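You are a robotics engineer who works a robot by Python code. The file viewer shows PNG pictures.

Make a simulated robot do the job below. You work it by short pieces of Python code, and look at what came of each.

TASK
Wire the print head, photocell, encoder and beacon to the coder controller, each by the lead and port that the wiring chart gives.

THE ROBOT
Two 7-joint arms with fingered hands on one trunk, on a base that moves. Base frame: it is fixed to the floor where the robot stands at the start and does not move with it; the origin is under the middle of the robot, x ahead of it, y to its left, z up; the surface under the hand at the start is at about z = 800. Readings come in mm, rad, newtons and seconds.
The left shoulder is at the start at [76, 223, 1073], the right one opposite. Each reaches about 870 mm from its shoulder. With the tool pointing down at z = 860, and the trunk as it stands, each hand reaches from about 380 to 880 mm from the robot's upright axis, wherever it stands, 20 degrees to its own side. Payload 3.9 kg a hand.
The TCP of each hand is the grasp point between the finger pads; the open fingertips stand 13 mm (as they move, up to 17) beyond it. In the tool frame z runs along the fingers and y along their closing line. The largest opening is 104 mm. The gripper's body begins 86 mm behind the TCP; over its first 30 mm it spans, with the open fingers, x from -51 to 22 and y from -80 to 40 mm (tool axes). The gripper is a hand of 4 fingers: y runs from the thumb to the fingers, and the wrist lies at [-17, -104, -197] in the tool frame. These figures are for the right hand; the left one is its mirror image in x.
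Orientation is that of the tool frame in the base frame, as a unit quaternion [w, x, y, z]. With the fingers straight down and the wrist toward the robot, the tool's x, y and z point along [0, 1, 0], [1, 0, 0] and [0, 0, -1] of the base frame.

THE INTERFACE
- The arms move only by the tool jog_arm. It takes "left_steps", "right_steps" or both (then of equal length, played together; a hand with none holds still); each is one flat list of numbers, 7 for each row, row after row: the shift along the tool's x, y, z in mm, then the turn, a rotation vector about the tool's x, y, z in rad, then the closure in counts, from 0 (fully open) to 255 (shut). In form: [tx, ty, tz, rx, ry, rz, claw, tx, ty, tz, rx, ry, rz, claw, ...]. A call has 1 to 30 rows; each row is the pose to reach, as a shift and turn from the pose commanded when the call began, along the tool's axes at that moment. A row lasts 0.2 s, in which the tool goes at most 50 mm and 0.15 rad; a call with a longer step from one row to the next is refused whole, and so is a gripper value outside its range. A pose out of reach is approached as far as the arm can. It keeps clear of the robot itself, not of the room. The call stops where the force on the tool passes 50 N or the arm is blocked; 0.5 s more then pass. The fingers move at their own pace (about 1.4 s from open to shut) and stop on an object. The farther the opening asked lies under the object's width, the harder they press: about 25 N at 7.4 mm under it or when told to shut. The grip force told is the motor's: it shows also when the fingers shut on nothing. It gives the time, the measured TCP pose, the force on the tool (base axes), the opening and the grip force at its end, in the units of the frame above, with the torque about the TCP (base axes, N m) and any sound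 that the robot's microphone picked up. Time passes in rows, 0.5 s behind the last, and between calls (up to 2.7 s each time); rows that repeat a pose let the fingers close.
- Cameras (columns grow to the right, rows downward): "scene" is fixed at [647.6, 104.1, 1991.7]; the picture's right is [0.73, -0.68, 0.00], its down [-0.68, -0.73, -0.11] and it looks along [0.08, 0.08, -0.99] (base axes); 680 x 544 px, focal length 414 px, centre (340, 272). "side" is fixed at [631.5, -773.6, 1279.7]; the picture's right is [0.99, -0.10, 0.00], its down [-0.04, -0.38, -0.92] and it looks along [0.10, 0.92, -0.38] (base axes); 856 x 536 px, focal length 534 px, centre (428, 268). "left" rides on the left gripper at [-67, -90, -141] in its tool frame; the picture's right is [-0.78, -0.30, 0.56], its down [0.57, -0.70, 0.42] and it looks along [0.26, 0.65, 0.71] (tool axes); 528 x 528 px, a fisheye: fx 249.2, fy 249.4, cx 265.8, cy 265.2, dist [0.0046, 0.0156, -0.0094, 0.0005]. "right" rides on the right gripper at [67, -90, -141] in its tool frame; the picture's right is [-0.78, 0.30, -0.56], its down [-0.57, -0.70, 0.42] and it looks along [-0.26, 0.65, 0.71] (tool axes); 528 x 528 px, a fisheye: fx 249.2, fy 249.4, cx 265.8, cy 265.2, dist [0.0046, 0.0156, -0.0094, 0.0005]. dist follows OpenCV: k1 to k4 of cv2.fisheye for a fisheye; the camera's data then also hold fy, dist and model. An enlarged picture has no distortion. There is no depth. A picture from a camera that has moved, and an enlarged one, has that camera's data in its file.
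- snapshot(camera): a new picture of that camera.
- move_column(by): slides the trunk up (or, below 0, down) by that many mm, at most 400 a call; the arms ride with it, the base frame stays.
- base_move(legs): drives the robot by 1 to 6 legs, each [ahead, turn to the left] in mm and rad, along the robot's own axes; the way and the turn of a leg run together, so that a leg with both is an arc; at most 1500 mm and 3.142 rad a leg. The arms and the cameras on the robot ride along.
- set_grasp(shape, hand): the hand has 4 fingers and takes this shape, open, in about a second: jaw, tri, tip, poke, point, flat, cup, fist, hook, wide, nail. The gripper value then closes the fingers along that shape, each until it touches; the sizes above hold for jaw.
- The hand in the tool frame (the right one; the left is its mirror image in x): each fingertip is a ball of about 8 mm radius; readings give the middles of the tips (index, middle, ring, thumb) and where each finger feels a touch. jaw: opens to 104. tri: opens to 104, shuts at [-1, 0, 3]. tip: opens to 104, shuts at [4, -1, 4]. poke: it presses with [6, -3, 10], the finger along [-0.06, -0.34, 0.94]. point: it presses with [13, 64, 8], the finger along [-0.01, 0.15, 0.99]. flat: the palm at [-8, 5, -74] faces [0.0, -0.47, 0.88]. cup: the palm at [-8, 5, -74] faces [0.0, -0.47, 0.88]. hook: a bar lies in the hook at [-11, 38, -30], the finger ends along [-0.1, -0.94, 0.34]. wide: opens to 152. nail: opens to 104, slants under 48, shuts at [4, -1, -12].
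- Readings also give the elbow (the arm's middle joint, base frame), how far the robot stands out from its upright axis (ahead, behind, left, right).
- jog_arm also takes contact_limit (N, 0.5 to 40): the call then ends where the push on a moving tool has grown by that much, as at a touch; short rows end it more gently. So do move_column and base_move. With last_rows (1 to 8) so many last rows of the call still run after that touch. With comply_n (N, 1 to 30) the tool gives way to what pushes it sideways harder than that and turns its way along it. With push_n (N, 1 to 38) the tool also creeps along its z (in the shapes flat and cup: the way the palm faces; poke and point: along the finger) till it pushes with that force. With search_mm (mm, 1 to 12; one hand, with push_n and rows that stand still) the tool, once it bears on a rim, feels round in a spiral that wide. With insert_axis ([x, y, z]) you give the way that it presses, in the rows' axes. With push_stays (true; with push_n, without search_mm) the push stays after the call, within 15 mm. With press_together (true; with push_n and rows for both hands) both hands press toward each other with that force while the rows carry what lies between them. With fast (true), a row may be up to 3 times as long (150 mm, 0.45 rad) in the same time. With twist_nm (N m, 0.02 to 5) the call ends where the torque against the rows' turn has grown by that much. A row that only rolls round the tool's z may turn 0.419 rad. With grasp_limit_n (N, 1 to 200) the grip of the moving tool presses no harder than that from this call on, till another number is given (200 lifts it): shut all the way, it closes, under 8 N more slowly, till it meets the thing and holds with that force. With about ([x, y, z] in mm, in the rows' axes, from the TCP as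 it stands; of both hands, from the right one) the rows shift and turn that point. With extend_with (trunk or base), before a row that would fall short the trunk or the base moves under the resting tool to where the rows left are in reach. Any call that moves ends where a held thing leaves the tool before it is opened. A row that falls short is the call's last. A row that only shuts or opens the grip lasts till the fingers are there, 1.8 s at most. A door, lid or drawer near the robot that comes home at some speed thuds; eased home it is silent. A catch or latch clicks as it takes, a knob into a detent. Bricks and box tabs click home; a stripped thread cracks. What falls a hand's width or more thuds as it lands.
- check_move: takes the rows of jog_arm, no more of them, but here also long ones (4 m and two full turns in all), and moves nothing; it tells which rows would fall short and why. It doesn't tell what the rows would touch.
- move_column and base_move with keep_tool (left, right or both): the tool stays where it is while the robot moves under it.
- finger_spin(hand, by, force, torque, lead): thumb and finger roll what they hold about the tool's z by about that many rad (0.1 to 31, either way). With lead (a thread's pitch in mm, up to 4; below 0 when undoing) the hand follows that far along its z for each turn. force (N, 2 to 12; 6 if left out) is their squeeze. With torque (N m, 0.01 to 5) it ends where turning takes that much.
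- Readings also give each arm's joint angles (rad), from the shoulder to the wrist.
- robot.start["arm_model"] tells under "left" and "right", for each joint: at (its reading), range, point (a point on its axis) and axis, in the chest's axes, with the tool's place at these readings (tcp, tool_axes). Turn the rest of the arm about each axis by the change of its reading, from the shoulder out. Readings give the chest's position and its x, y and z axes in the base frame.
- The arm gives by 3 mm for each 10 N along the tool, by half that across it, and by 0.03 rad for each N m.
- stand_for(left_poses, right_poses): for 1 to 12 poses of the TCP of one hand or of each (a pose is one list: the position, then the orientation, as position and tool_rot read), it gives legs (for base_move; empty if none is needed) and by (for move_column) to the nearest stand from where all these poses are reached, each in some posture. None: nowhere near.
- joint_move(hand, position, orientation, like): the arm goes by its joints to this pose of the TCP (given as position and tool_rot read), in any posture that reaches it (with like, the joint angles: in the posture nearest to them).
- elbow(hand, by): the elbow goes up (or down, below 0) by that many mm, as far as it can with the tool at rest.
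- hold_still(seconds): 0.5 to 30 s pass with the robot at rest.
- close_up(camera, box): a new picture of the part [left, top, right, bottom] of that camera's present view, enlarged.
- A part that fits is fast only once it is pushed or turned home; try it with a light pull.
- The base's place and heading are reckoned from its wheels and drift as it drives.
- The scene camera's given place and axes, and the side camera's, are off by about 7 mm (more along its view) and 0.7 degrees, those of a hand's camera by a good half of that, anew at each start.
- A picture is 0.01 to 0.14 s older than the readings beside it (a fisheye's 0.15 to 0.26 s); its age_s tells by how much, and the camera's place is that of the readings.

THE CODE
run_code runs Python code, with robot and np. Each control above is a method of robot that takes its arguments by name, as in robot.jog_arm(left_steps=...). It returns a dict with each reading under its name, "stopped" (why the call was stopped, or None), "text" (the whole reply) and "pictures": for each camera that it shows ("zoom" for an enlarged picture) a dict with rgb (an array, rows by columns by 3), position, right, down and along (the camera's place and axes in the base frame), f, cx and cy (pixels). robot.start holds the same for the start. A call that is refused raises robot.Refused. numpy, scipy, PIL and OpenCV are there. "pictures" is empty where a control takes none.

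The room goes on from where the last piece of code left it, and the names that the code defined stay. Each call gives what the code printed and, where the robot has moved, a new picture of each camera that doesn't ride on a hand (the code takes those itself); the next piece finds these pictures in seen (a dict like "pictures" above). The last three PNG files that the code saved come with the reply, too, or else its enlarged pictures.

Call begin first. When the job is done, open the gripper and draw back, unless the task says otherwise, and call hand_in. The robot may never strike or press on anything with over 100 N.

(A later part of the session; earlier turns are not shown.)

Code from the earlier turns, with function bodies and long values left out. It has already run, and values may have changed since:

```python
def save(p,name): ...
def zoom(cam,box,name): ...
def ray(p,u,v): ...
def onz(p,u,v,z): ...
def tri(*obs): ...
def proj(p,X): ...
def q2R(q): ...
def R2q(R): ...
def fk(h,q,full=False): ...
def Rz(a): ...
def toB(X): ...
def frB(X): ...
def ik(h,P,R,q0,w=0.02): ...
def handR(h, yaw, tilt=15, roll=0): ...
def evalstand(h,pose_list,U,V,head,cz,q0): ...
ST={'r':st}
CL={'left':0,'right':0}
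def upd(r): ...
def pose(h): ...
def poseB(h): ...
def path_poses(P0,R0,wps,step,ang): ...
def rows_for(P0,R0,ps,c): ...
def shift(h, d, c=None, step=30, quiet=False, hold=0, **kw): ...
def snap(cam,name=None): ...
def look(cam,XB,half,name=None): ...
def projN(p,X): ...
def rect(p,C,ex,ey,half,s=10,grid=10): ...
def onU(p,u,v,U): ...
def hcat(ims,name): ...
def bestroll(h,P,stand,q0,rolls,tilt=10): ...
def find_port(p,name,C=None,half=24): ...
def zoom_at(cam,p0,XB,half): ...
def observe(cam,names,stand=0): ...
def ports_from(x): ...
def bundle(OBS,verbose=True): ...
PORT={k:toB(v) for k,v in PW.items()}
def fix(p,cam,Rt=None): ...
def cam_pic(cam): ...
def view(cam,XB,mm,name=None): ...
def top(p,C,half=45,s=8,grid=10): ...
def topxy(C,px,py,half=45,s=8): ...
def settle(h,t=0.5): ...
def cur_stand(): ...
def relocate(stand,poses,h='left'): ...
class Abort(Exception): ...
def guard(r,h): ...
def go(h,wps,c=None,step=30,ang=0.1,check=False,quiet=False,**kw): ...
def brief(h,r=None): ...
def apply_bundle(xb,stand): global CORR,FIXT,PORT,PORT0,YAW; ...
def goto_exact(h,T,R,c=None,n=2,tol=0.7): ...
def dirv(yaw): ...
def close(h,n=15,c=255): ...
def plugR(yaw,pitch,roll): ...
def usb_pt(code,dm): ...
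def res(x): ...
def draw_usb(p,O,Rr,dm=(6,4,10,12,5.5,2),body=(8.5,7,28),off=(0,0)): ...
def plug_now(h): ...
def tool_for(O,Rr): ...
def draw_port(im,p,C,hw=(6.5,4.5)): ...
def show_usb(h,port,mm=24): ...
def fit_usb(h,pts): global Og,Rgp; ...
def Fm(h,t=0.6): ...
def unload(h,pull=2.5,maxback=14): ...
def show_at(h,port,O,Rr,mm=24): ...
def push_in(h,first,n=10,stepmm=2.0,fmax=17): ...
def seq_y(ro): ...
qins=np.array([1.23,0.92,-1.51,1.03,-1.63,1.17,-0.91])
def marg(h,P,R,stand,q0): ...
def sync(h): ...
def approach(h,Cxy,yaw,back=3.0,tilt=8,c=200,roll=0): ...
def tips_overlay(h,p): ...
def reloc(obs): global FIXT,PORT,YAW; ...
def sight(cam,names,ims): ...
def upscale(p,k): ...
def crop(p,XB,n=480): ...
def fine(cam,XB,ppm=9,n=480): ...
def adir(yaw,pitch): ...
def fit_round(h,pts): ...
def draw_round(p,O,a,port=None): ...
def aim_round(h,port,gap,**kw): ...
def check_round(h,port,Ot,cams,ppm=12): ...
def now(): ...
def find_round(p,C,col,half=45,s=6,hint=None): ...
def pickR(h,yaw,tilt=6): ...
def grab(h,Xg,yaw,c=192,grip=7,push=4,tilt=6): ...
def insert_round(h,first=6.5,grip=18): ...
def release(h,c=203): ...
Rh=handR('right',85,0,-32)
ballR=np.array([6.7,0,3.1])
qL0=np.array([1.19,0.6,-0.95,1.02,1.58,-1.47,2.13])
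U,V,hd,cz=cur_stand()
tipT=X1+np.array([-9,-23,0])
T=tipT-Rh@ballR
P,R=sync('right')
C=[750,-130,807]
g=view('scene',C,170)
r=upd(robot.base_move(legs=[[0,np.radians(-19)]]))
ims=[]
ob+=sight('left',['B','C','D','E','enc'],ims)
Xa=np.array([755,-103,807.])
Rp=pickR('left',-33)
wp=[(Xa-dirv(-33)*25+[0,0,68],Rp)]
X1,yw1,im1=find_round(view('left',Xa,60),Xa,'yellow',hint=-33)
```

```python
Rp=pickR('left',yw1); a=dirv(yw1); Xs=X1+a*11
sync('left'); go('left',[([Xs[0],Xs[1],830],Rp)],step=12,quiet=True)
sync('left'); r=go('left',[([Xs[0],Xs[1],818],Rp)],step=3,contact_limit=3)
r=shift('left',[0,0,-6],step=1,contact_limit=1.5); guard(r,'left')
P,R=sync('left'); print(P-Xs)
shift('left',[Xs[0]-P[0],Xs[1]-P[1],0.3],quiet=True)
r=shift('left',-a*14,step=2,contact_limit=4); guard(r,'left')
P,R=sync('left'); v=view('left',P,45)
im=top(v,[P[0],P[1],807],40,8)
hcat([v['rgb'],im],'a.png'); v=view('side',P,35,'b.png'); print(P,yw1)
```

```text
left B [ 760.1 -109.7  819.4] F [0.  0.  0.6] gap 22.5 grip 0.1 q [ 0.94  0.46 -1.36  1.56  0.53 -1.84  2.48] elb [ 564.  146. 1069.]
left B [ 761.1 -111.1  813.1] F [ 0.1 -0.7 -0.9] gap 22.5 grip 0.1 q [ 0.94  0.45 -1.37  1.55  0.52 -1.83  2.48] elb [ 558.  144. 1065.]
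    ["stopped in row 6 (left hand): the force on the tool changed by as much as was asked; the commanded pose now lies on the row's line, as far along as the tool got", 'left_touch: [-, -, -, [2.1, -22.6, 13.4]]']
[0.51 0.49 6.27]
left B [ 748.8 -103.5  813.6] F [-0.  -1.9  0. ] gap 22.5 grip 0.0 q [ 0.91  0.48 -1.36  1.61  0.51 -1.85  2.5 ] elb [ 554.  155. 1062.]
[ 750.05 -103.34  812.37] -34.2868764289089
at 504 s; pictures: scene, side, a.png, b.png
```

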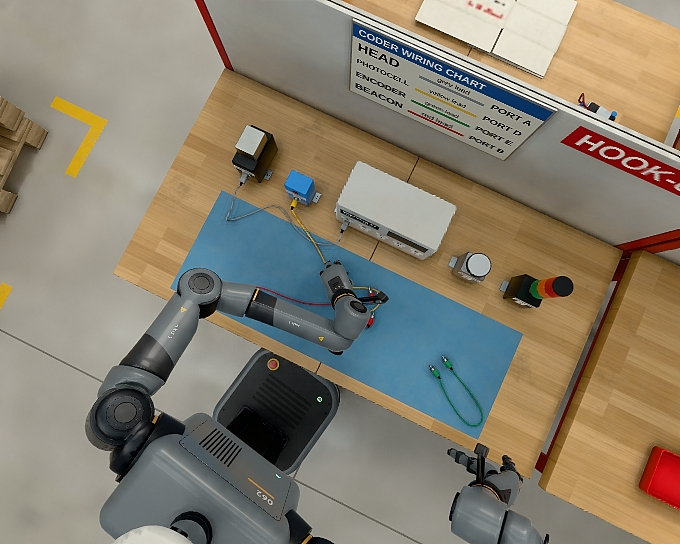

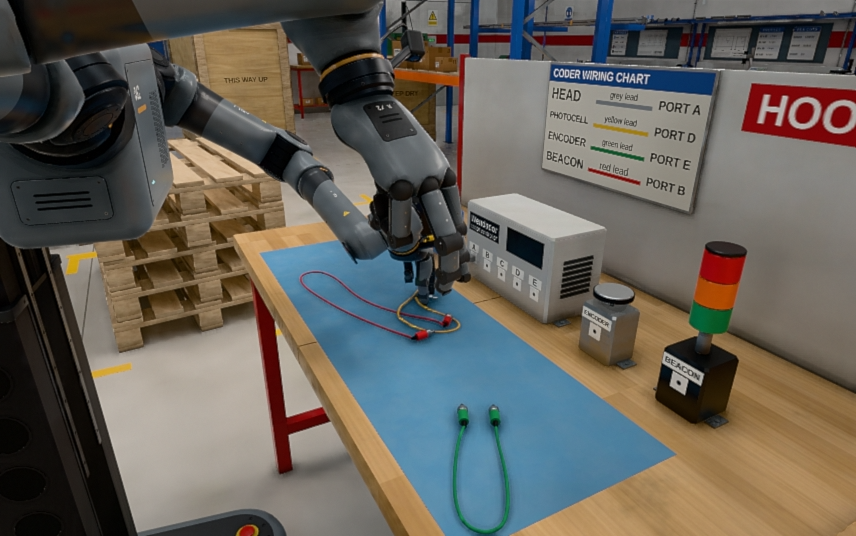

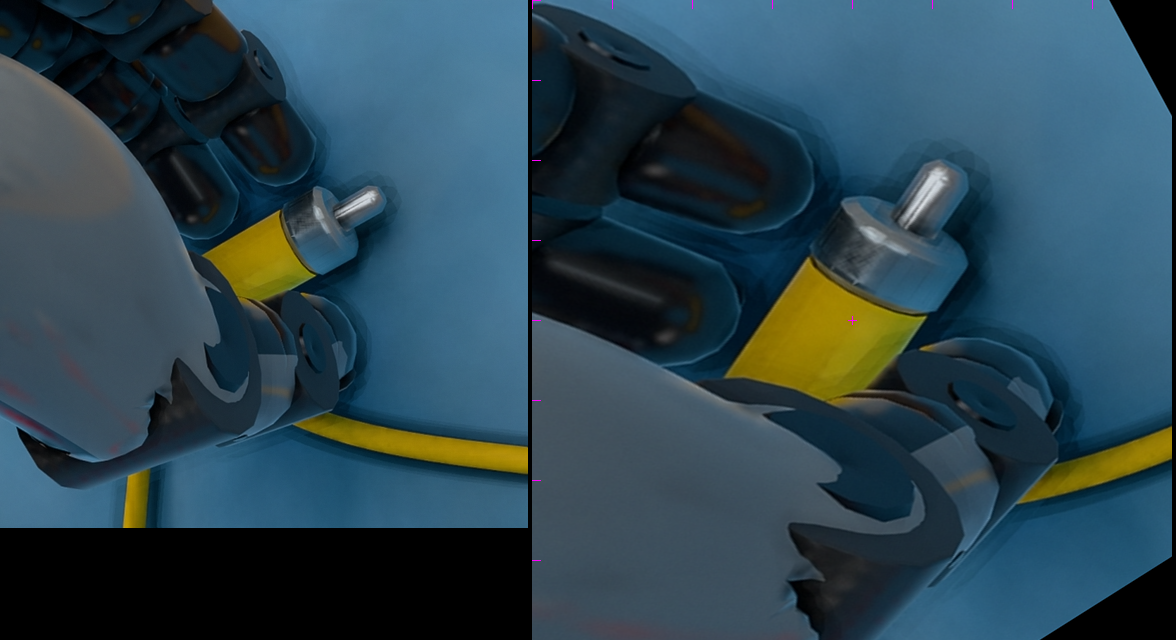

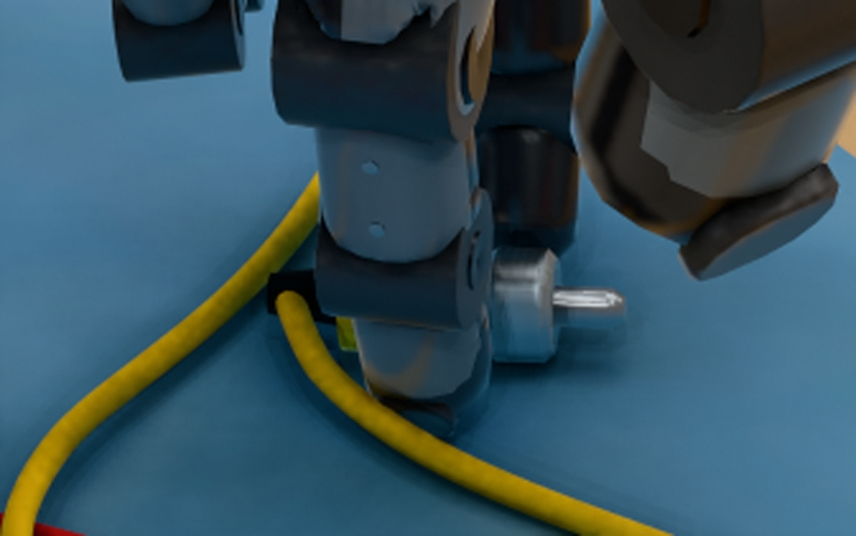

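```python
r=shift('left',-a*9,step=2,contact_limit=4); guard(r,'left')
P,R=sync('left'); v=view('left',P,45)
im=top(v,[P[0],P[1],807],40,8)
hcat([v['rgb'],im],'a.png'); v=view('side',P,35,'b.png'); print(P,yw1)
```

```text
left B [739.7 -97.6 814.7] F [0.9 0.2 0.9] gap 22.5 grip 0.1 q [ 0.9   0.5  -1.36  1.65  0.5  -1.87  2.51] elb [ 553.  161. 1062.]
[740.81 -98.53 812.28] -34.2868764289089
at 506 s; pictures: scene, side, a.png, b.png
```

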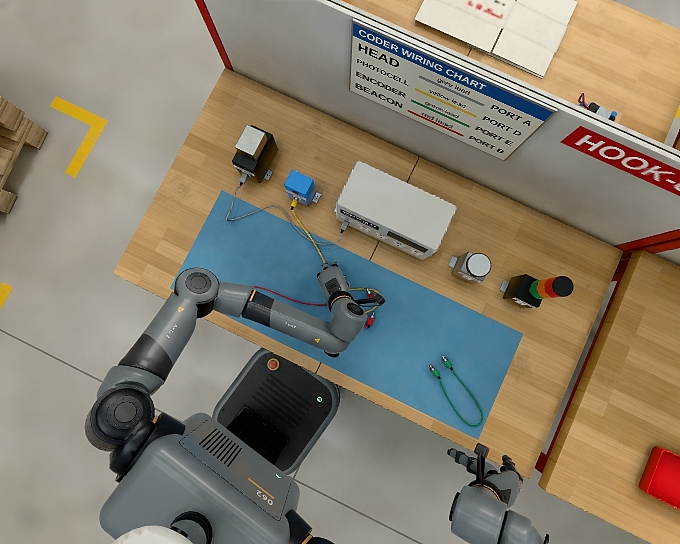

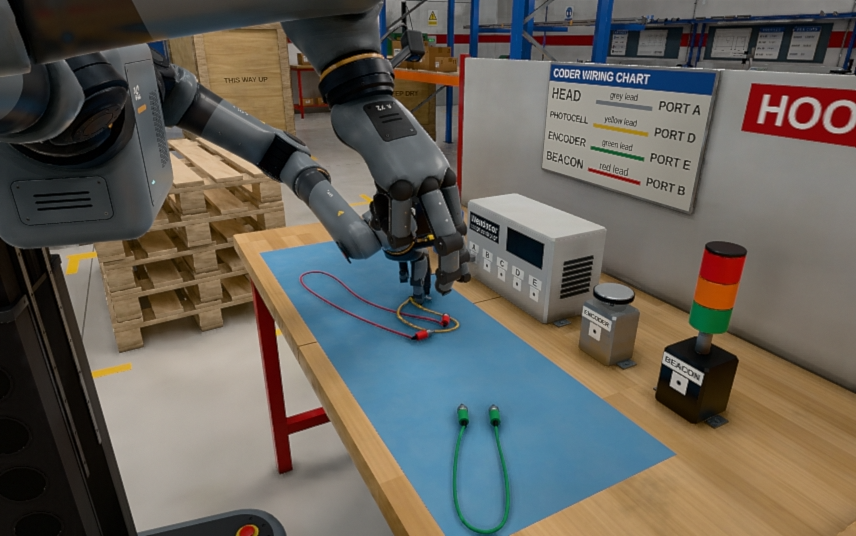

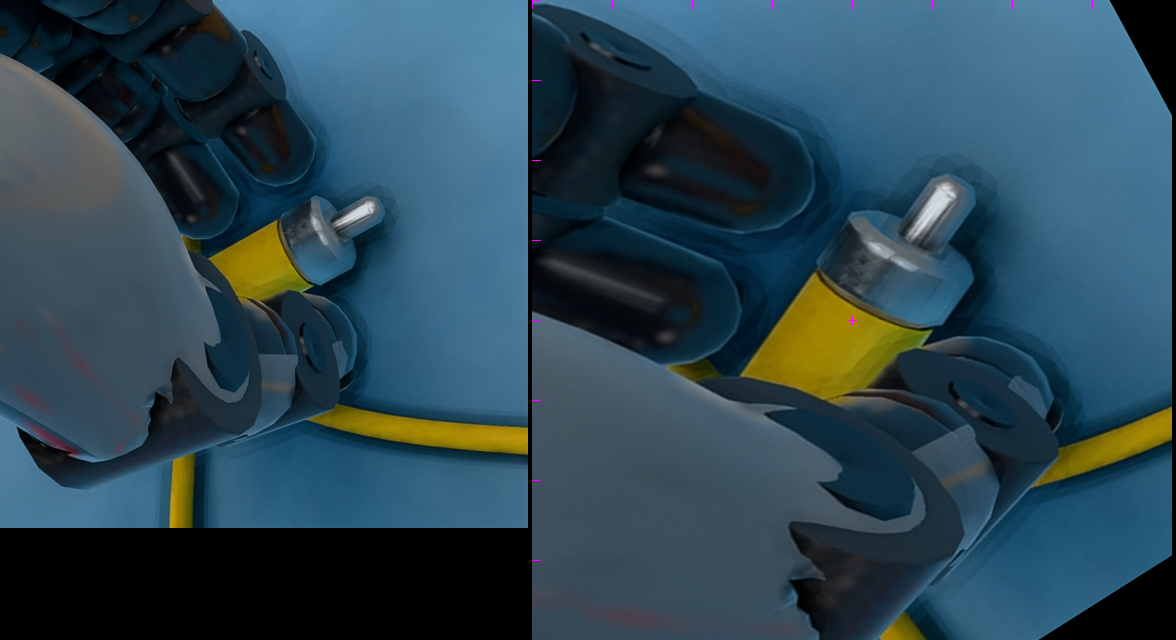

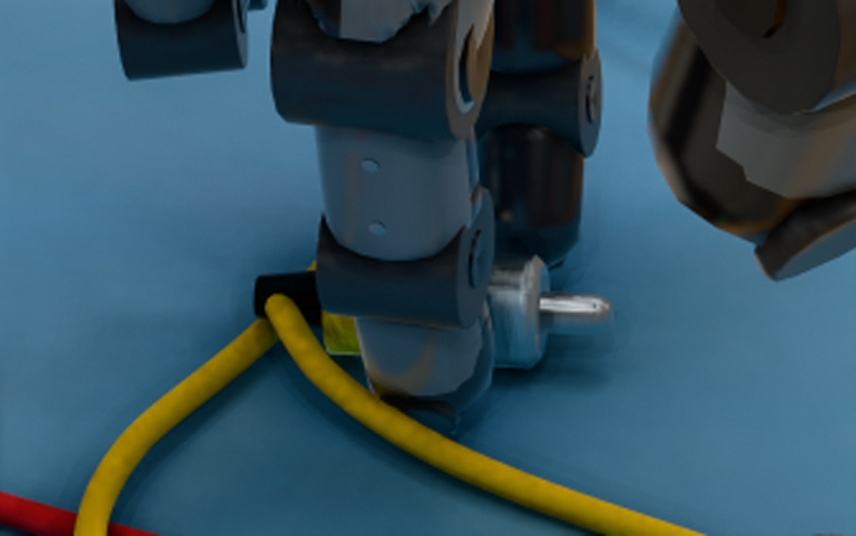

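```python
P,R=sync('left'); tail=P+a*(11.5-37); print(tail)
for yw in (-20,-10,0):
    T=tail+dirv(yw)*19.5; T[2]=812.5
    print(yw,go('left',[(T,pickR('left',yw))],check=True))
    U,V,hd,cz=cur_stand()
    print([np.round(marg('left',T,pickR('left',yw),(U,V,hd,c_),ST['r']['left_joint angles'])[0],2) for c_ in (1100,1150,cz,1300)])
```

```text
[719.83 -84.09 812.19]
every row is in reach
-20 True
[np.float64(0.01), np.float64(0.0), np.float64(0.09), np.float64(0.19)]
every row is in reach
-10 True
[np.int64(-1), np.float64(0.0), np.float64(0.0), np.float64(0.14)]
every row is in reach
0 True
[np.int64(-1), np.int64(-1), np.int64(-1), np.float64(0.12)]
at 506 s; pictures: scene, side
```

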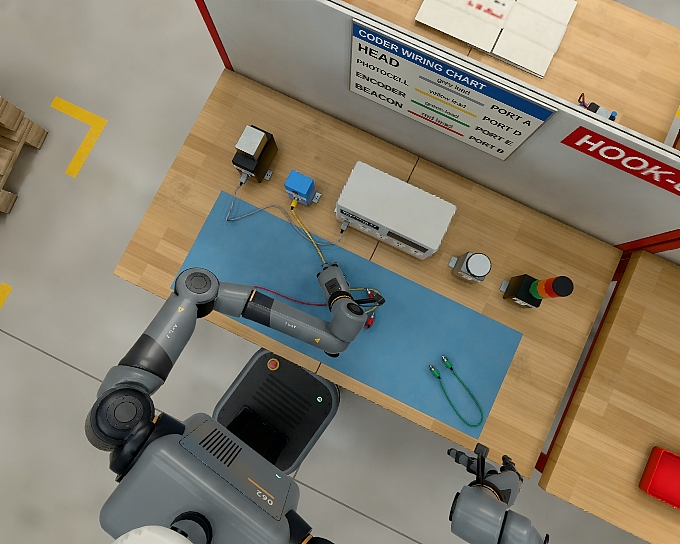

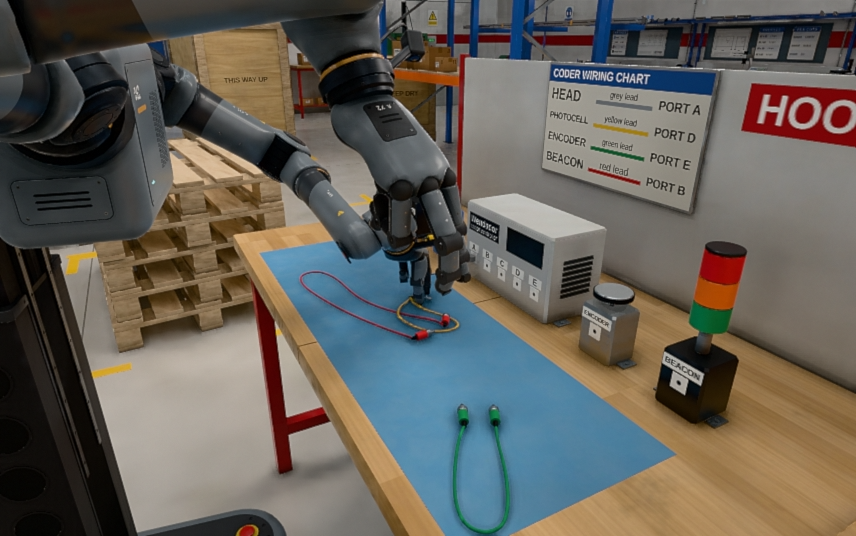

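```python
r=upd(robot.jog_arm(left_steps=[0,0,0,0,0,0,255]*3,grasp_limit_n=6)); CL['left']=255; brief('left')
assert r['left_finger_gap']>7
shift('left',[0,0,12],step=4,quiet=True)
sync('left'); yw=-6; T=np.array([758,-108,0])+dirv(yw)*25.5; T[2]=825
wp=[(T,pickR('left',yw))]
assert go('left',wp+[(T-[0,0,12],pickR('left',yw)),(T-[8,0,12],pickR('left',yw))],check=True)
go('left',wp,step=6,ang=0.06)
r=shift('left',[0,0,-14],step=1.5,contact_limit=1.5); guard(r,'left')
r=shift('left',[0,0,0.4],c=200,hold=3)
P,R=sync('left'); v=view('left',P,45)
im=top(v,[P[0],P[1],807],40,8)
hcat([v['rgb'],im],'a.png'); v=view('side',P,35,'b.png'); print(P,yw)
```

```text
left B [739.8 -97.4 814.9] F [-0.3  0.2  2.4] gap 8.3 grip 5.8 q [ 0.9   0.5  -1.36  1.65  0.5  -1.87  2.51] elb [ 553.  161. 1062.]
    ['left_touch: [[-7.8, 6.1, 5.4], [12.7, 5.7, 7.6], -, [-0.6, -7.9, 4.7]]']
every row is in reach
left B [ 783.8 -111.1  827.5] F [-0.8 -0.1  0.2] gap 8.0 grip 6.8 q [ 0.99  0.23 -1.2   1.18  0.64 -2.    2.72] elb [ 554.   77. 1068.]
    ['left_touch: [[-8.0, 5.8, 5.3], [11.4, 5.3, 5.2], -, [-0.3, -7.1, 5.3]]']
left B [ 782.6 -112.4  814.7] F [ 0.3 -0.7  0.8] gap 8.0 grip 6.2 q [ 0.97  0.22 -1.21  1.15  0.63 -1.97  2.72] elb [ 551.   79. 1062.]
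    ["stopped in row 10 (left hand): the force on the tool changed by as much as was asked; the commanded pose now lies on the row's line, as far along as the tool got", 'left_touch: [[-8.2, 6.2, 4.7], [11.6, 5.8, 6.2], -, [-1.3, -8.0, 5.5]]']
left B [ 783.5 -112.3  816. ] F [ 0.5 -0.2  0.2] gap 20.6 grip 0.0 q [ 0.97  0.22 -1.21  1.15  0.63 -1.97  2.72] elb [ 551.   79. 1062.]
[ 783.74 -111.17  813.31] -6
at 515 s; pictures: scene, side, a.png, b.png
```

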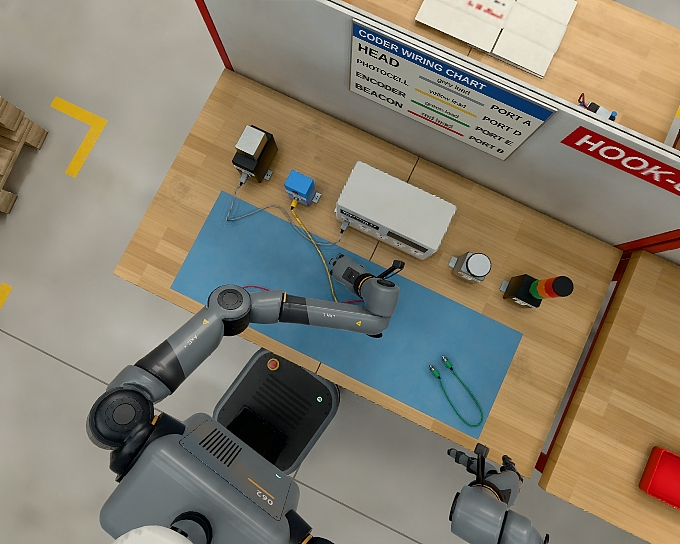

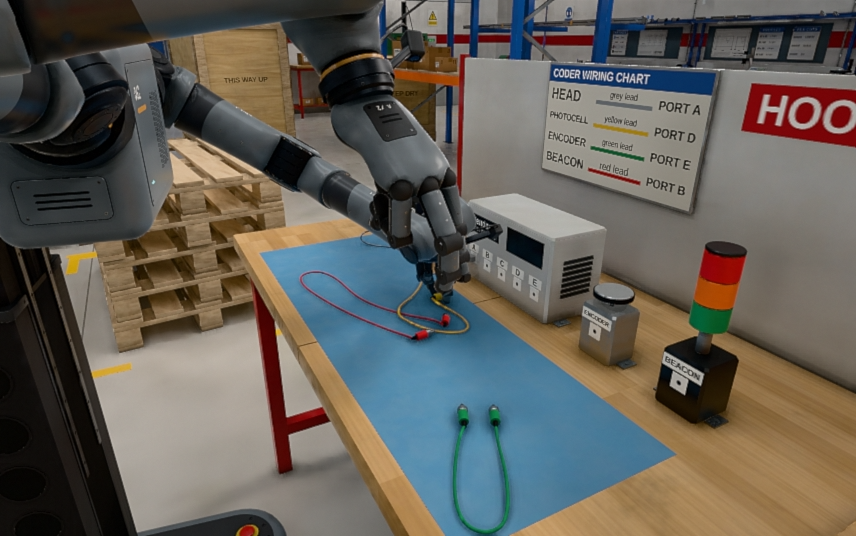

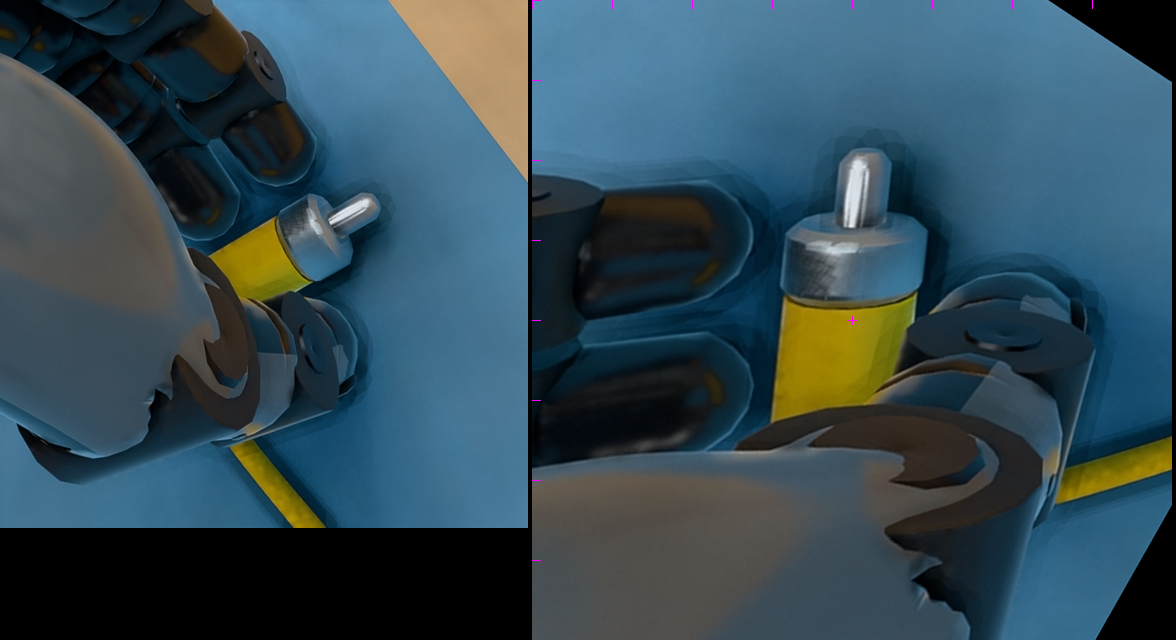

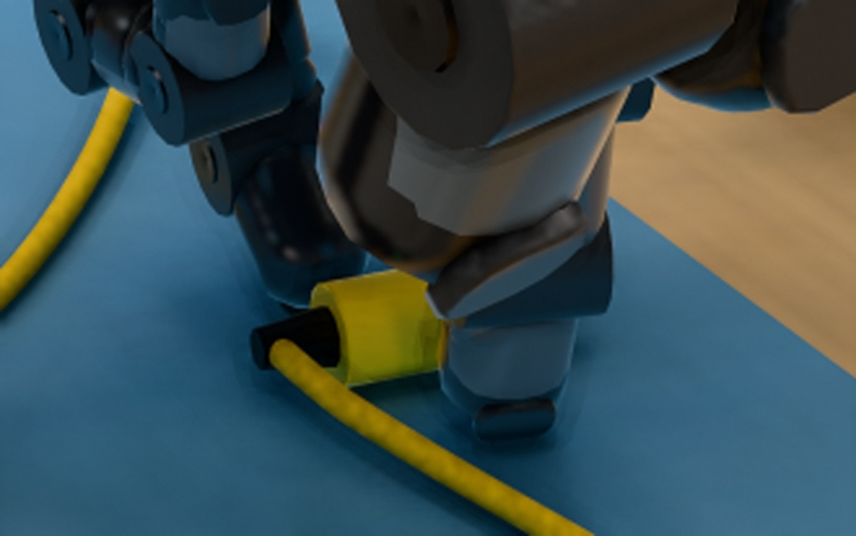

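```python
def press_close(h,grip=7,push=4):
    r=shift(h,[0,0,-0.5],step=1,hold=4,push_n=push); guard(r,h)
    CL[h]=255
    r=upd(robot.jog_arm(**{h+'_steps':[0,0,0,0,0,0,255]*4},grasp_limit_n=grip,push_n=push)); brief(h); print(r[h+'_fingertips'],now())
    assert r[h+'_finger_gap']>7
r=shift('left',-dirv(-6)*6.5,step=2,contact_limit=4); guard(r,'left')
press_close('left')
P,R=sync('left'); va=view('left',P,35)
r=shift('left',[0,0,16],step=4); assert not r['stopped']
sync('left')
wp=[([785,-125,870],handR('left',-8,6,-15)),([810,-180,885],handR('left',-5,6,-45)),([848,-203,860],handR('left',0,6,-60))]
assert go('left',wp+[([895,-203,855],handR('left',0,6,-60))],check=True)
go('left',wp,step=18,ang=0.1)
P,R=sync('left'); N0=P+[14,-3,-4]
vs=[fine(c,N0) for c in('left','side','scene')]
for p,n in zip(vs,'abc'): save(p,n+'.png')
```

```text
left B [ 776.1 -110.1  813.6] F [ 0.1 -0.4 -0.3] gap 20.6 grip 0.1 q [ 0.96  0.23 -1.21  1.19  0.62 -1.99  2.73] elb [ 551.   82. 1060.]
left B [ 777.2 -109.9  813.3] F [ 0.1 -0.1  3.2] gap 23.5 grip 5.3 q [ 0.96  0.23 -1.21  1.18  0.62 -1.98  2.73] elb [ 553.   80. 1059.]
    ['left_touch: [-, [16.0, 15.9, 11.9], -, [6.6, -20.3, 11.7]]']
left B [ 776.1 -109.4  813.2] F [-0.3  1.2  6.4] gap 15.7 grip 7.4 q [ 0.96  0.23 -1.21  1.18  0.62 -1.98  2.73] elb [ 553.   80. 1059.]
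    ['left_touch: [[-9.0, 7.0, 4.7], [13.9, 9.5, 9.4], -, [-0.6, -5.9, 3.7]]']
[[-8.1, 13.7, 2.8], [10.7, 13.9, 2.7], [31.0, -4.1, -65.4], [-0.5, -13.3, 2.3]] 519.4
left B [ 776.1 -109.1  827.1] F [0.6 0.2 0.3] gap 12.7 grip 5.2 q [ 0.98  0.26 -1.22  1.23  0.66 -2.01  2.75] elb [ 555.   85. 1064.]
    ['left_touch: [[-8.9, 6.9, 5.0], [10.1, 8.1, 5.2], -, [-0.7, -6.4, 4.5]]']
every row is in reach
left B [ 846.6 -202.   862.1] F [-0.2 -0.7 -0.2] gap 9.6 grip 5.0 q [ 0.78  0.33 -0.67  1.3   0.92 -1.35  2.56] elb [ 537.  133. 1034.]
    ['left_touch: [[-8.3, 4.9, 6.0], [10.6, 6.7, 5.6], -, [-0.3, -7.7, 4.6]]']
at 524 s; pictures: scene, side, a.png, b.png, c.png
```

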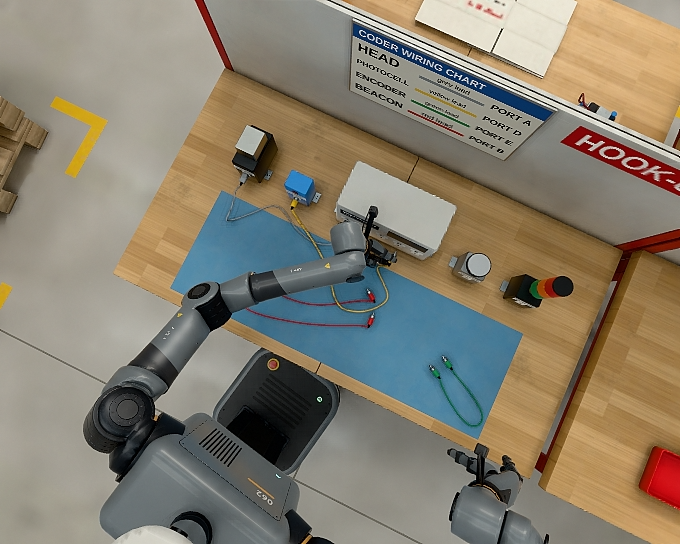

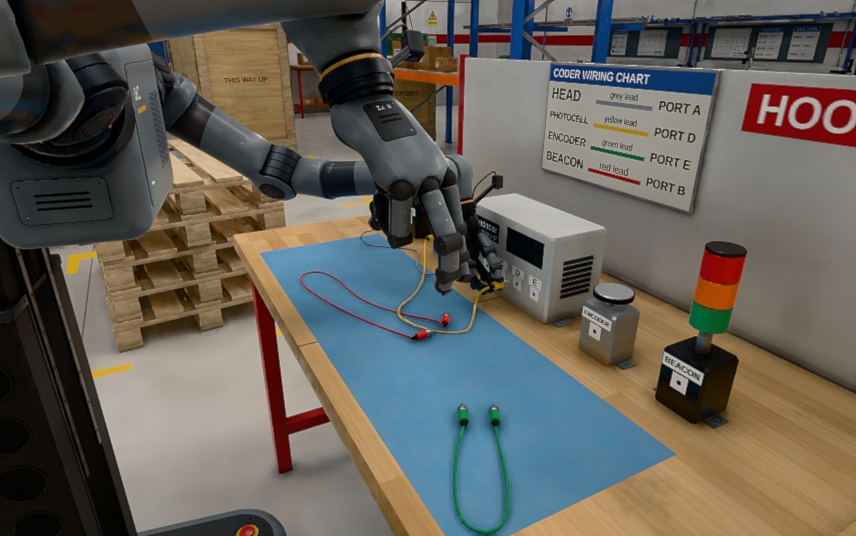

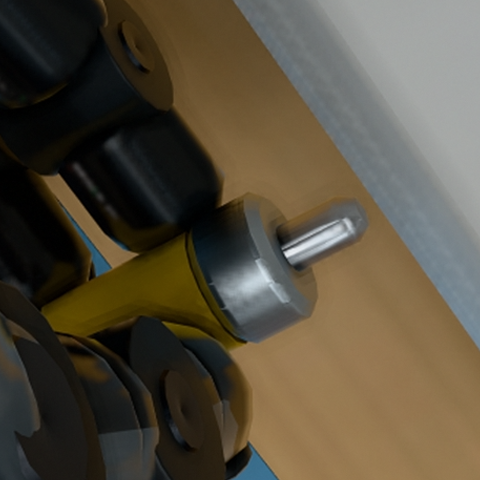

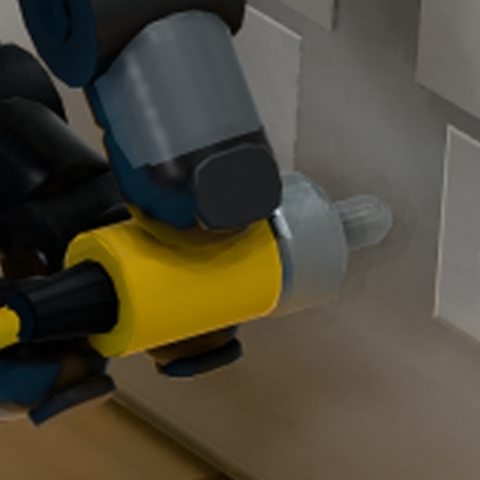

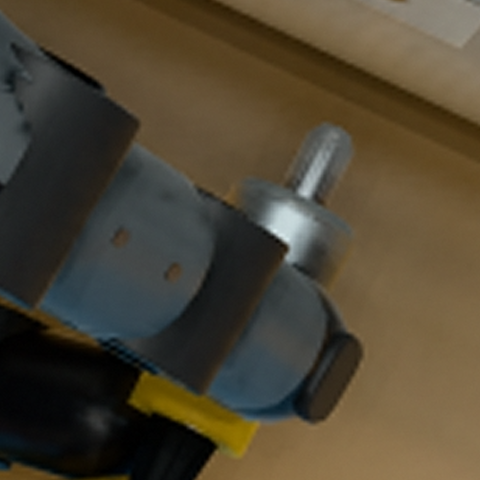

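```python
x=fit_round('left',[(vs[0],dict(t=(346,221),b=(286,252),x=(243,272))),(vs[1],dict(t=(368,221),r=(95,297))),(vs[2],dict(t=(329,147),b=(303,199),r=(186,426)))])
Ot,n=aim_round('left','D',3)
vs=check_round('left','D',Ot,['side','scene'])
v=view('side',[890,-130,980],70,'c.png')
```

```text
fit [ 868.21 -209.59  858.92   -1.48    3.63   -2.47    0.63    0.27    0.13    0.19   -0.37] 9.2
in tool (array([-19.38,  -1.14,   9.74]), array([-0.99, -0.07,  0.09]))
camera at end [ 935. -117. 1001.]
every row is in reach
left B [ 863.9 -204.3  852.3] F [ 0.1 -0.4 -0.3] gap 9.6 grip 4.8 q [ 0.85  0.29 -0.65  1.14  0.97 -1.35  2.53] elb [ 549.  115. 1047.]
    ['left_touch: [[-7.8, 5.5, 5.8], [9.9, 6.5, 6.6], -, [-0.4, -6.9, 6.3]]']
at 525 s; pictures: scene, side, a.png, b.png, c.png
```

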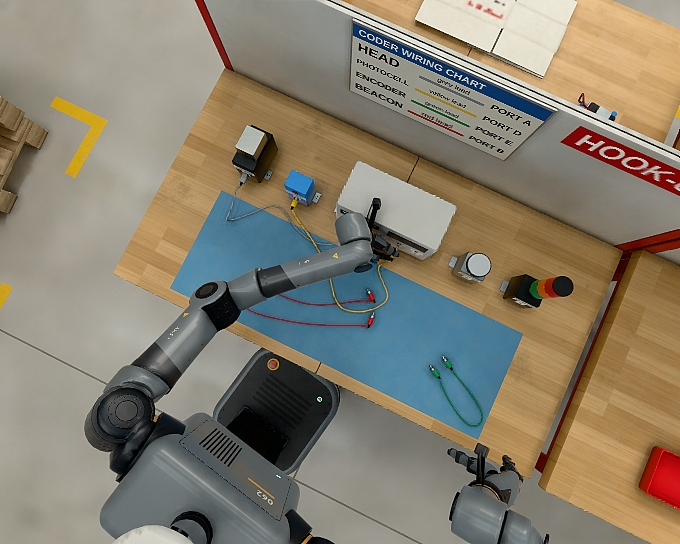

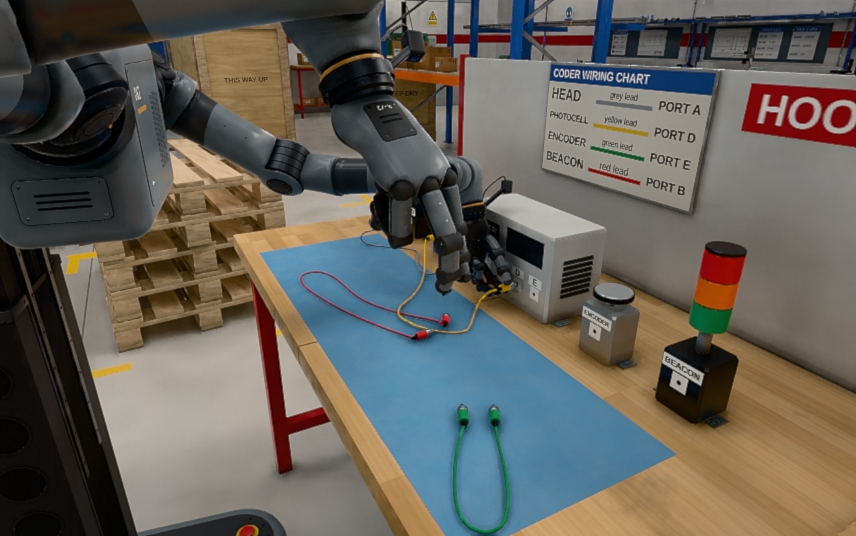

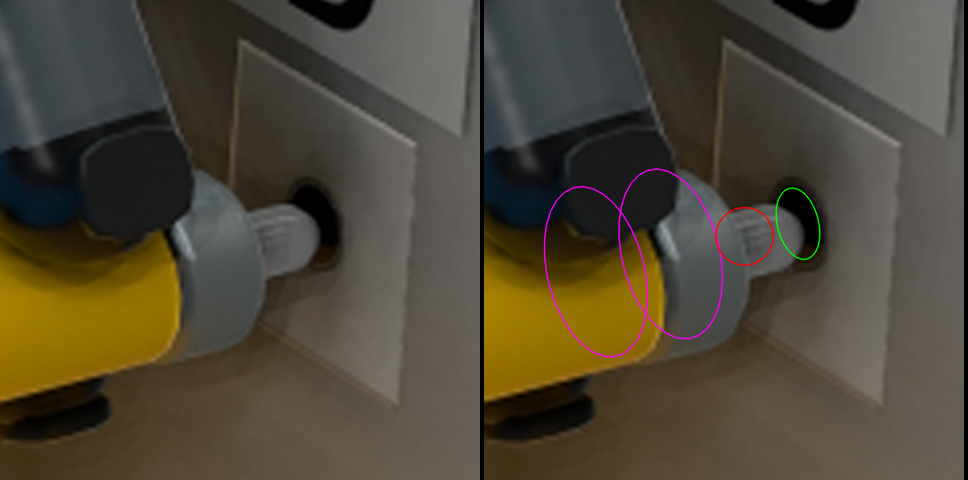

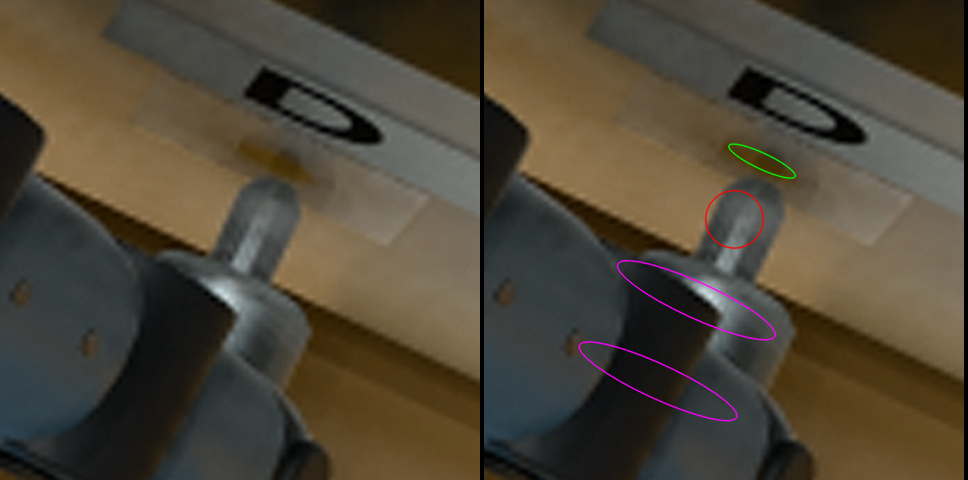

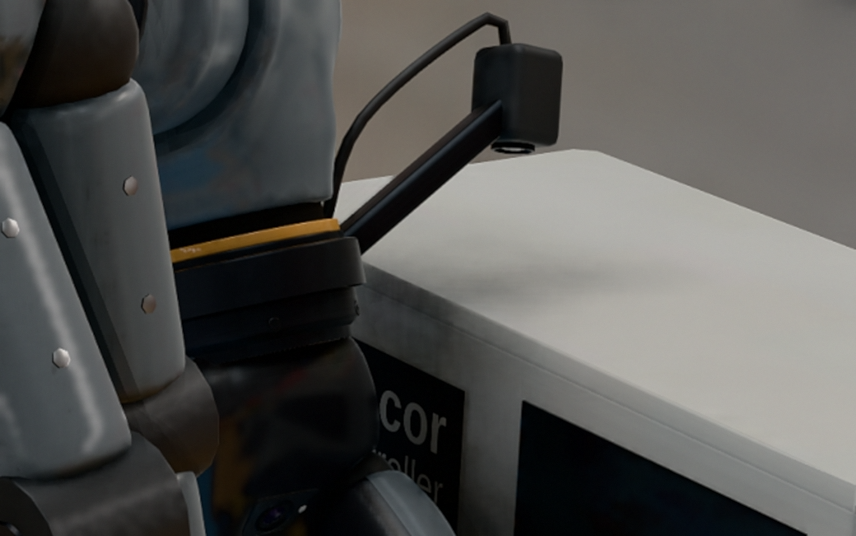

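```python
shift('left',[-0.5,1.4,0],quiet=True)
ok=insert_round('left',first=5.5); print(ok)
hcat([fine(c,PORT['D']-[12,0,0],8)['rgb'] for c in('side','scene')],'a.png')
```

```text
left B [ 866.7 -201.7  853.1] F [-1.4  0.8  0. ] gap 10.5 grip 4.9 q [ 0.86  0.28 -0.65  1.12  0.97 -1.35  2.52] elb [ 549.  112. 1049.]
    ['left_touch: [[-9.3, 5.4, 6.0], [9.9, 6.5, 5.2], -, [-0.5, -7.3, 5.7]]']
left B [ 866.7 -201.7  853.4] F [-2.8 -0.2  0.9] gap 8.8 grip 18.1 q [ 0.86  0.29 -0.65  1.12  0.97 -1.35  2.52] elb [ 549.  112. 1049.]
    ['left_touch: [[-8.1, 6.1, 4.6], [9.7, 7.0, 5.0], -, [-0.1, -5.7, 4.7]]']
0 [ 869.2 -201.4  853.6] [-4.8  0.   0. ] 18.1 8.2 []
1 [ 869.8 -200.4  853.9] [-5.4  1.8 -0.1] 18.1 8.3 []
2 [ 870.2 -201.5  854.8] [-7.6  1.7  1.6] 17.9 8.6 []
3 [ 872.5 -201.2  853.6] [-9.8  1.3  0.8] 17.8 8.6 []
4 [ 875.1 -201.1  853.2] [-9.   2.6  0.6] 18.0 8.6 ['heard: snap']
left B [ 875.5 -200.8  853.7] F [-9.3  1.2  0.7] gap 8.0 grip 18.1 q [ 0.89  0.27 -0.64  1.05  0.99 -1.34  2.48] elb [ 554.  102. 1057.]
    ['left_touch: [[-9.5, 6.1, 5.8], [10.0, 6.4, 4.8], -, [0.0, -5.9, 4.9]]']
left B [ 875.8 -201.6  853.9] F [-9.3  1.5  0.5] gap 8.0 grip 17.9 q [ 0.9   0.27 -0.64  1.04  0.99 -1.34  2.48] elb [ 551.  103. 1055.]
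    ['left_touch: [[-8.5, 5.7, 5.7], [11.0, 6.7, 5.1], -, [-0.2, -5.7, 4.9]]']
True
at 535 s; pictures: scene, side, a.png
```

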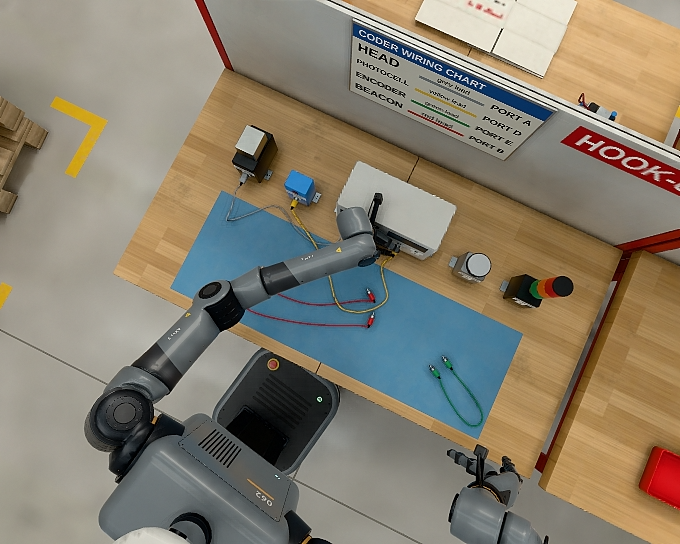

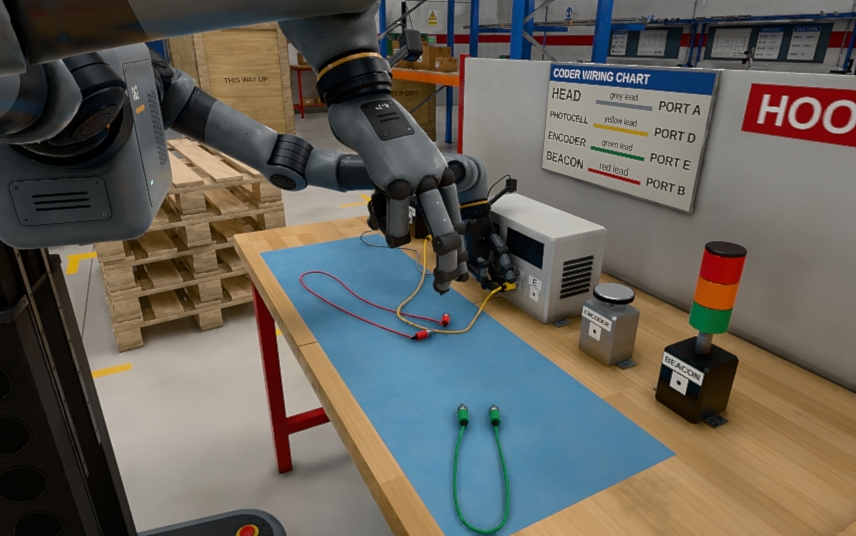

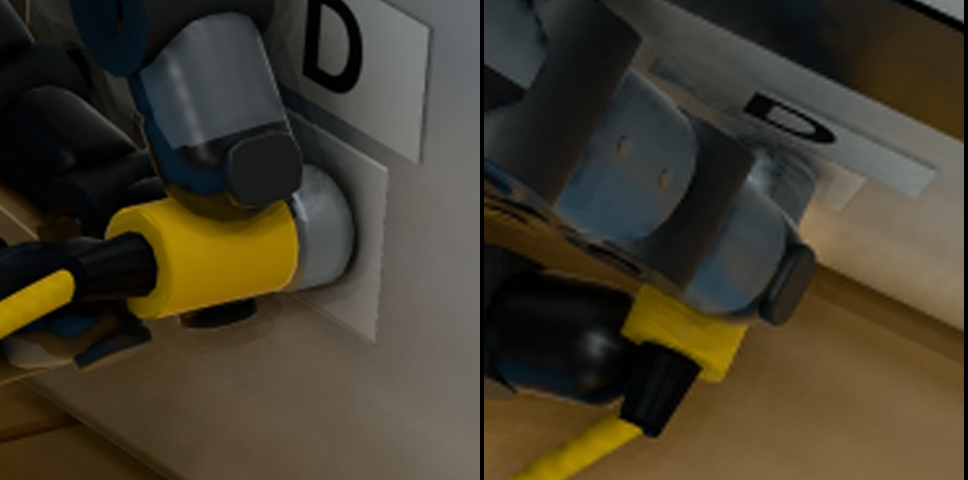

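```python
r=shift('left',[2.5,0,0],step=0.5,contact_limit=6); guard(r,'left')
release('left')
hcat([fine(c,PORT['D']-[12,0,0],8)['rgb'] for c in('side',)],'a.png')
wp=[([740,-50,1020],handR('left',-50,5,-30)),([640,120,1080],handR('left',-110,0,0))]
assert go('left',wp,check=True); go('left',wp)
C=[750,-130,807]; g=view('scene',C,200); hcat([top(g,C,170,2.5,50)],'b.png')
v=view('side',[820,-130,830],90,'c.png')
```

```text
left B [ 876.5 -201.8  854.6] F [-16.    2.6   0.5] gap 8.0 grip 18.4 q [ 0.9   0.26 -0.64  1.02  0.99 -1.33  2.47] elb [ 555.  100. 1061.]
    ['left_touch: [[-7.4, 5.1, 6.9], [11.2, 7.1, 4.9], -, [0.3, -5.6, 4.6]]']
  back 0 F [-15.2   3.2   1.1] []
  back 3.0 F [-10.2   2.2   1.2] []
  back 6.0 F [-5.4  2.1  0.3] []
  back 8.4 F [-2.1  0.8  0.3] []
  back 9.8 F [0.7 0.9 2.1] []
  back 10.5 F [1.9 1.7 1.3] []
  back 11.2 F [2.  1.7 0.8] []
  back 11.9 F [2.8 1.4 0.7] []
left B [ 873.  -201.7  852.8] F [ 0.   0.6 -1. ] gap 19.4 grip 0.0 q [ 0.89  0.29 -0.67  1.09  1.   -1.33  2.51] elb [ 555.  109. 1056.]
left B [ 868.  -177.8  867.4] F [ 0.3  0.1 -0.5] gap 19.4 grip 0.1 q [ 0.83  0.36 -0.63  1.21  1.   -1.39  2.52] elb [ 550.  138. 1052.]
left B [ 838.7 -177.4  927.4] F [-0.3  0.7  0.1] gap 19.4 grip 0.1 q [ 0.79  0.42 -0.58  1.48  1.   -1.54  2.66] elb [ 545.  154. 1048.]
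left hand would fall short: row 7, 8 (row 7: joint 4, 6 at its end (1 is at the shoulder); short by 9.0 mm and 0.052 rad; another posture of the arm reaches the last pose; with extend_with the robot looks for a place from which the rows are in reach)
Traceback (most recent call last):
  File "code88", line 6, in <module>
    assert go('left',wp,check=True); go('left',wp)
           ~~^^^^^^^^^^^^^^^^^^^^^^
AssertionError
at 553 s; pictures: scene, side, a.png
```

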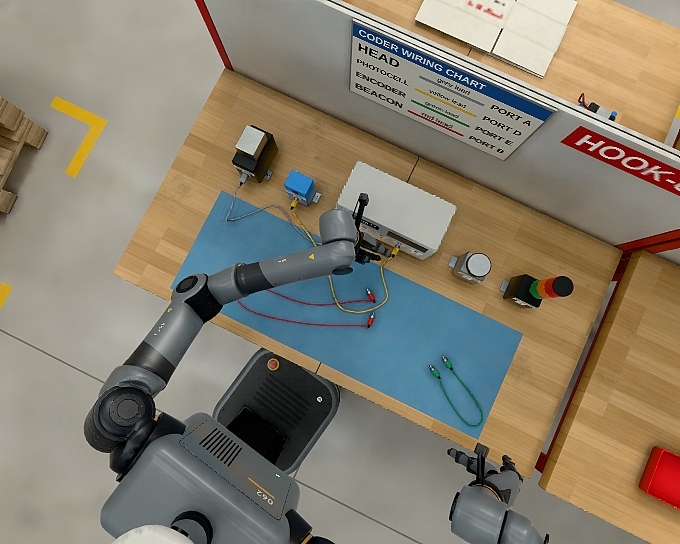

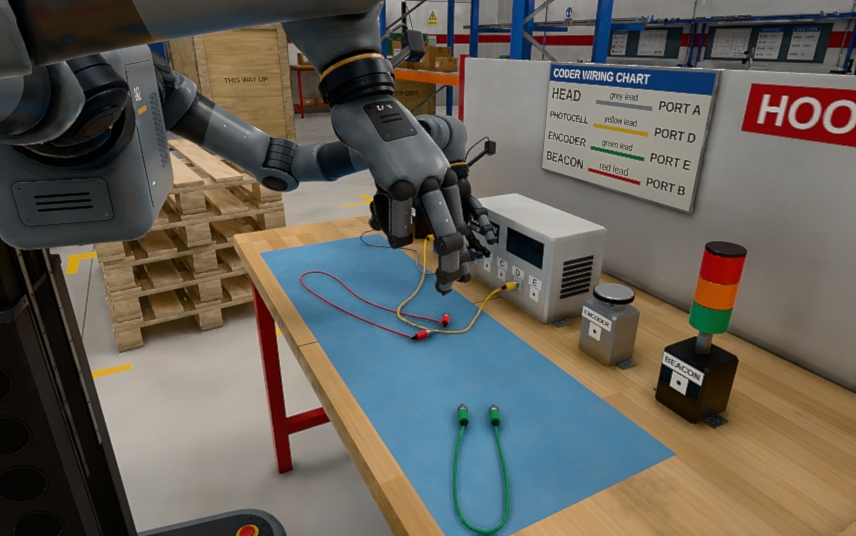

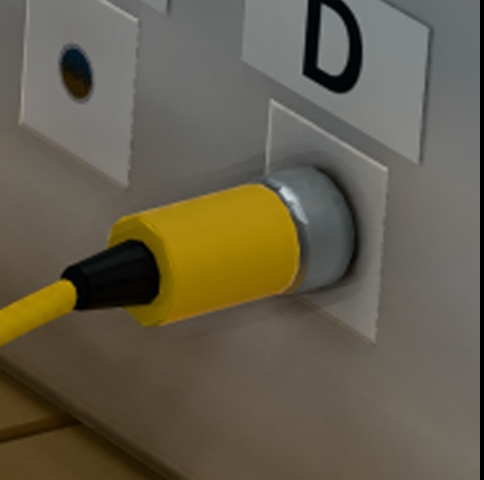

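```python
for wp in ([([790,-60,1000],handR('left',-55,5,-35)),([740,120,1000],handR('left',-120,0,-5))],[([800,0,1000],handR('left',-40,5,-45)),([740,200,1000],handR('left',-120,0,-5))]):
    if go('left',wp,check=True): go('left',wp); break
U,V,hd,cz=cur_stand(); print(cur_stand())
qR=ST['r']['right_joint angles']
for hd_ in (hd,0):
  for cz_ in (1130,1213):
    s_=(U,V,hd_,cz_)
    a=[marg('right',[659,-472,814],pickR('right',63),s_,qR)[0],marg('right',[622,-450,814],pickR('right',63),s_,qR)[0]]
    b=[marg('right',[893,-265,852],handR('right',0,6,ro),s_,qins)[0] for ro in (40,55)]
    c=[marg('right',[893,-421,852],handR('right',0,6,ro),s_,qins)[0] for ro in (40,55)]
    print(np.round(s_),np.array(a),np.array(b),np.array(c))
```

```text
every row is in reach
left B [ 740.1  121.6 1001.2] F [-0.1 -0.3 -0.1] gap 19.2 grip 0.1 q [ 0.2   1.55 -0.27  2.27  1.25 -1.02  0.5 ] elb [ 401.  404. 1208.]
(np.float64(189.40052268104427), np.float64(-76.05433589314437), np.float64(-10.336688644687184), np.float64(1212.9))
[ 189.  -76.  -10. 1130.] [0.54 0.38] [0.36 0.29] [-1 -1]
[ 189.  -76.  -10. 1213.] [0.36 0.25] [-1 -1] [-1 -1]
[ 189.  -76.    0. 1130.] [0.46 0.31] [0.74 0.74] [0.57 0.32]
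[ 189.  -76.    0. 1213.] [0.31 0.25] [0.64 0.55] [ 0.35 -1.  ]
at 559 s; pictures: scene, side
```

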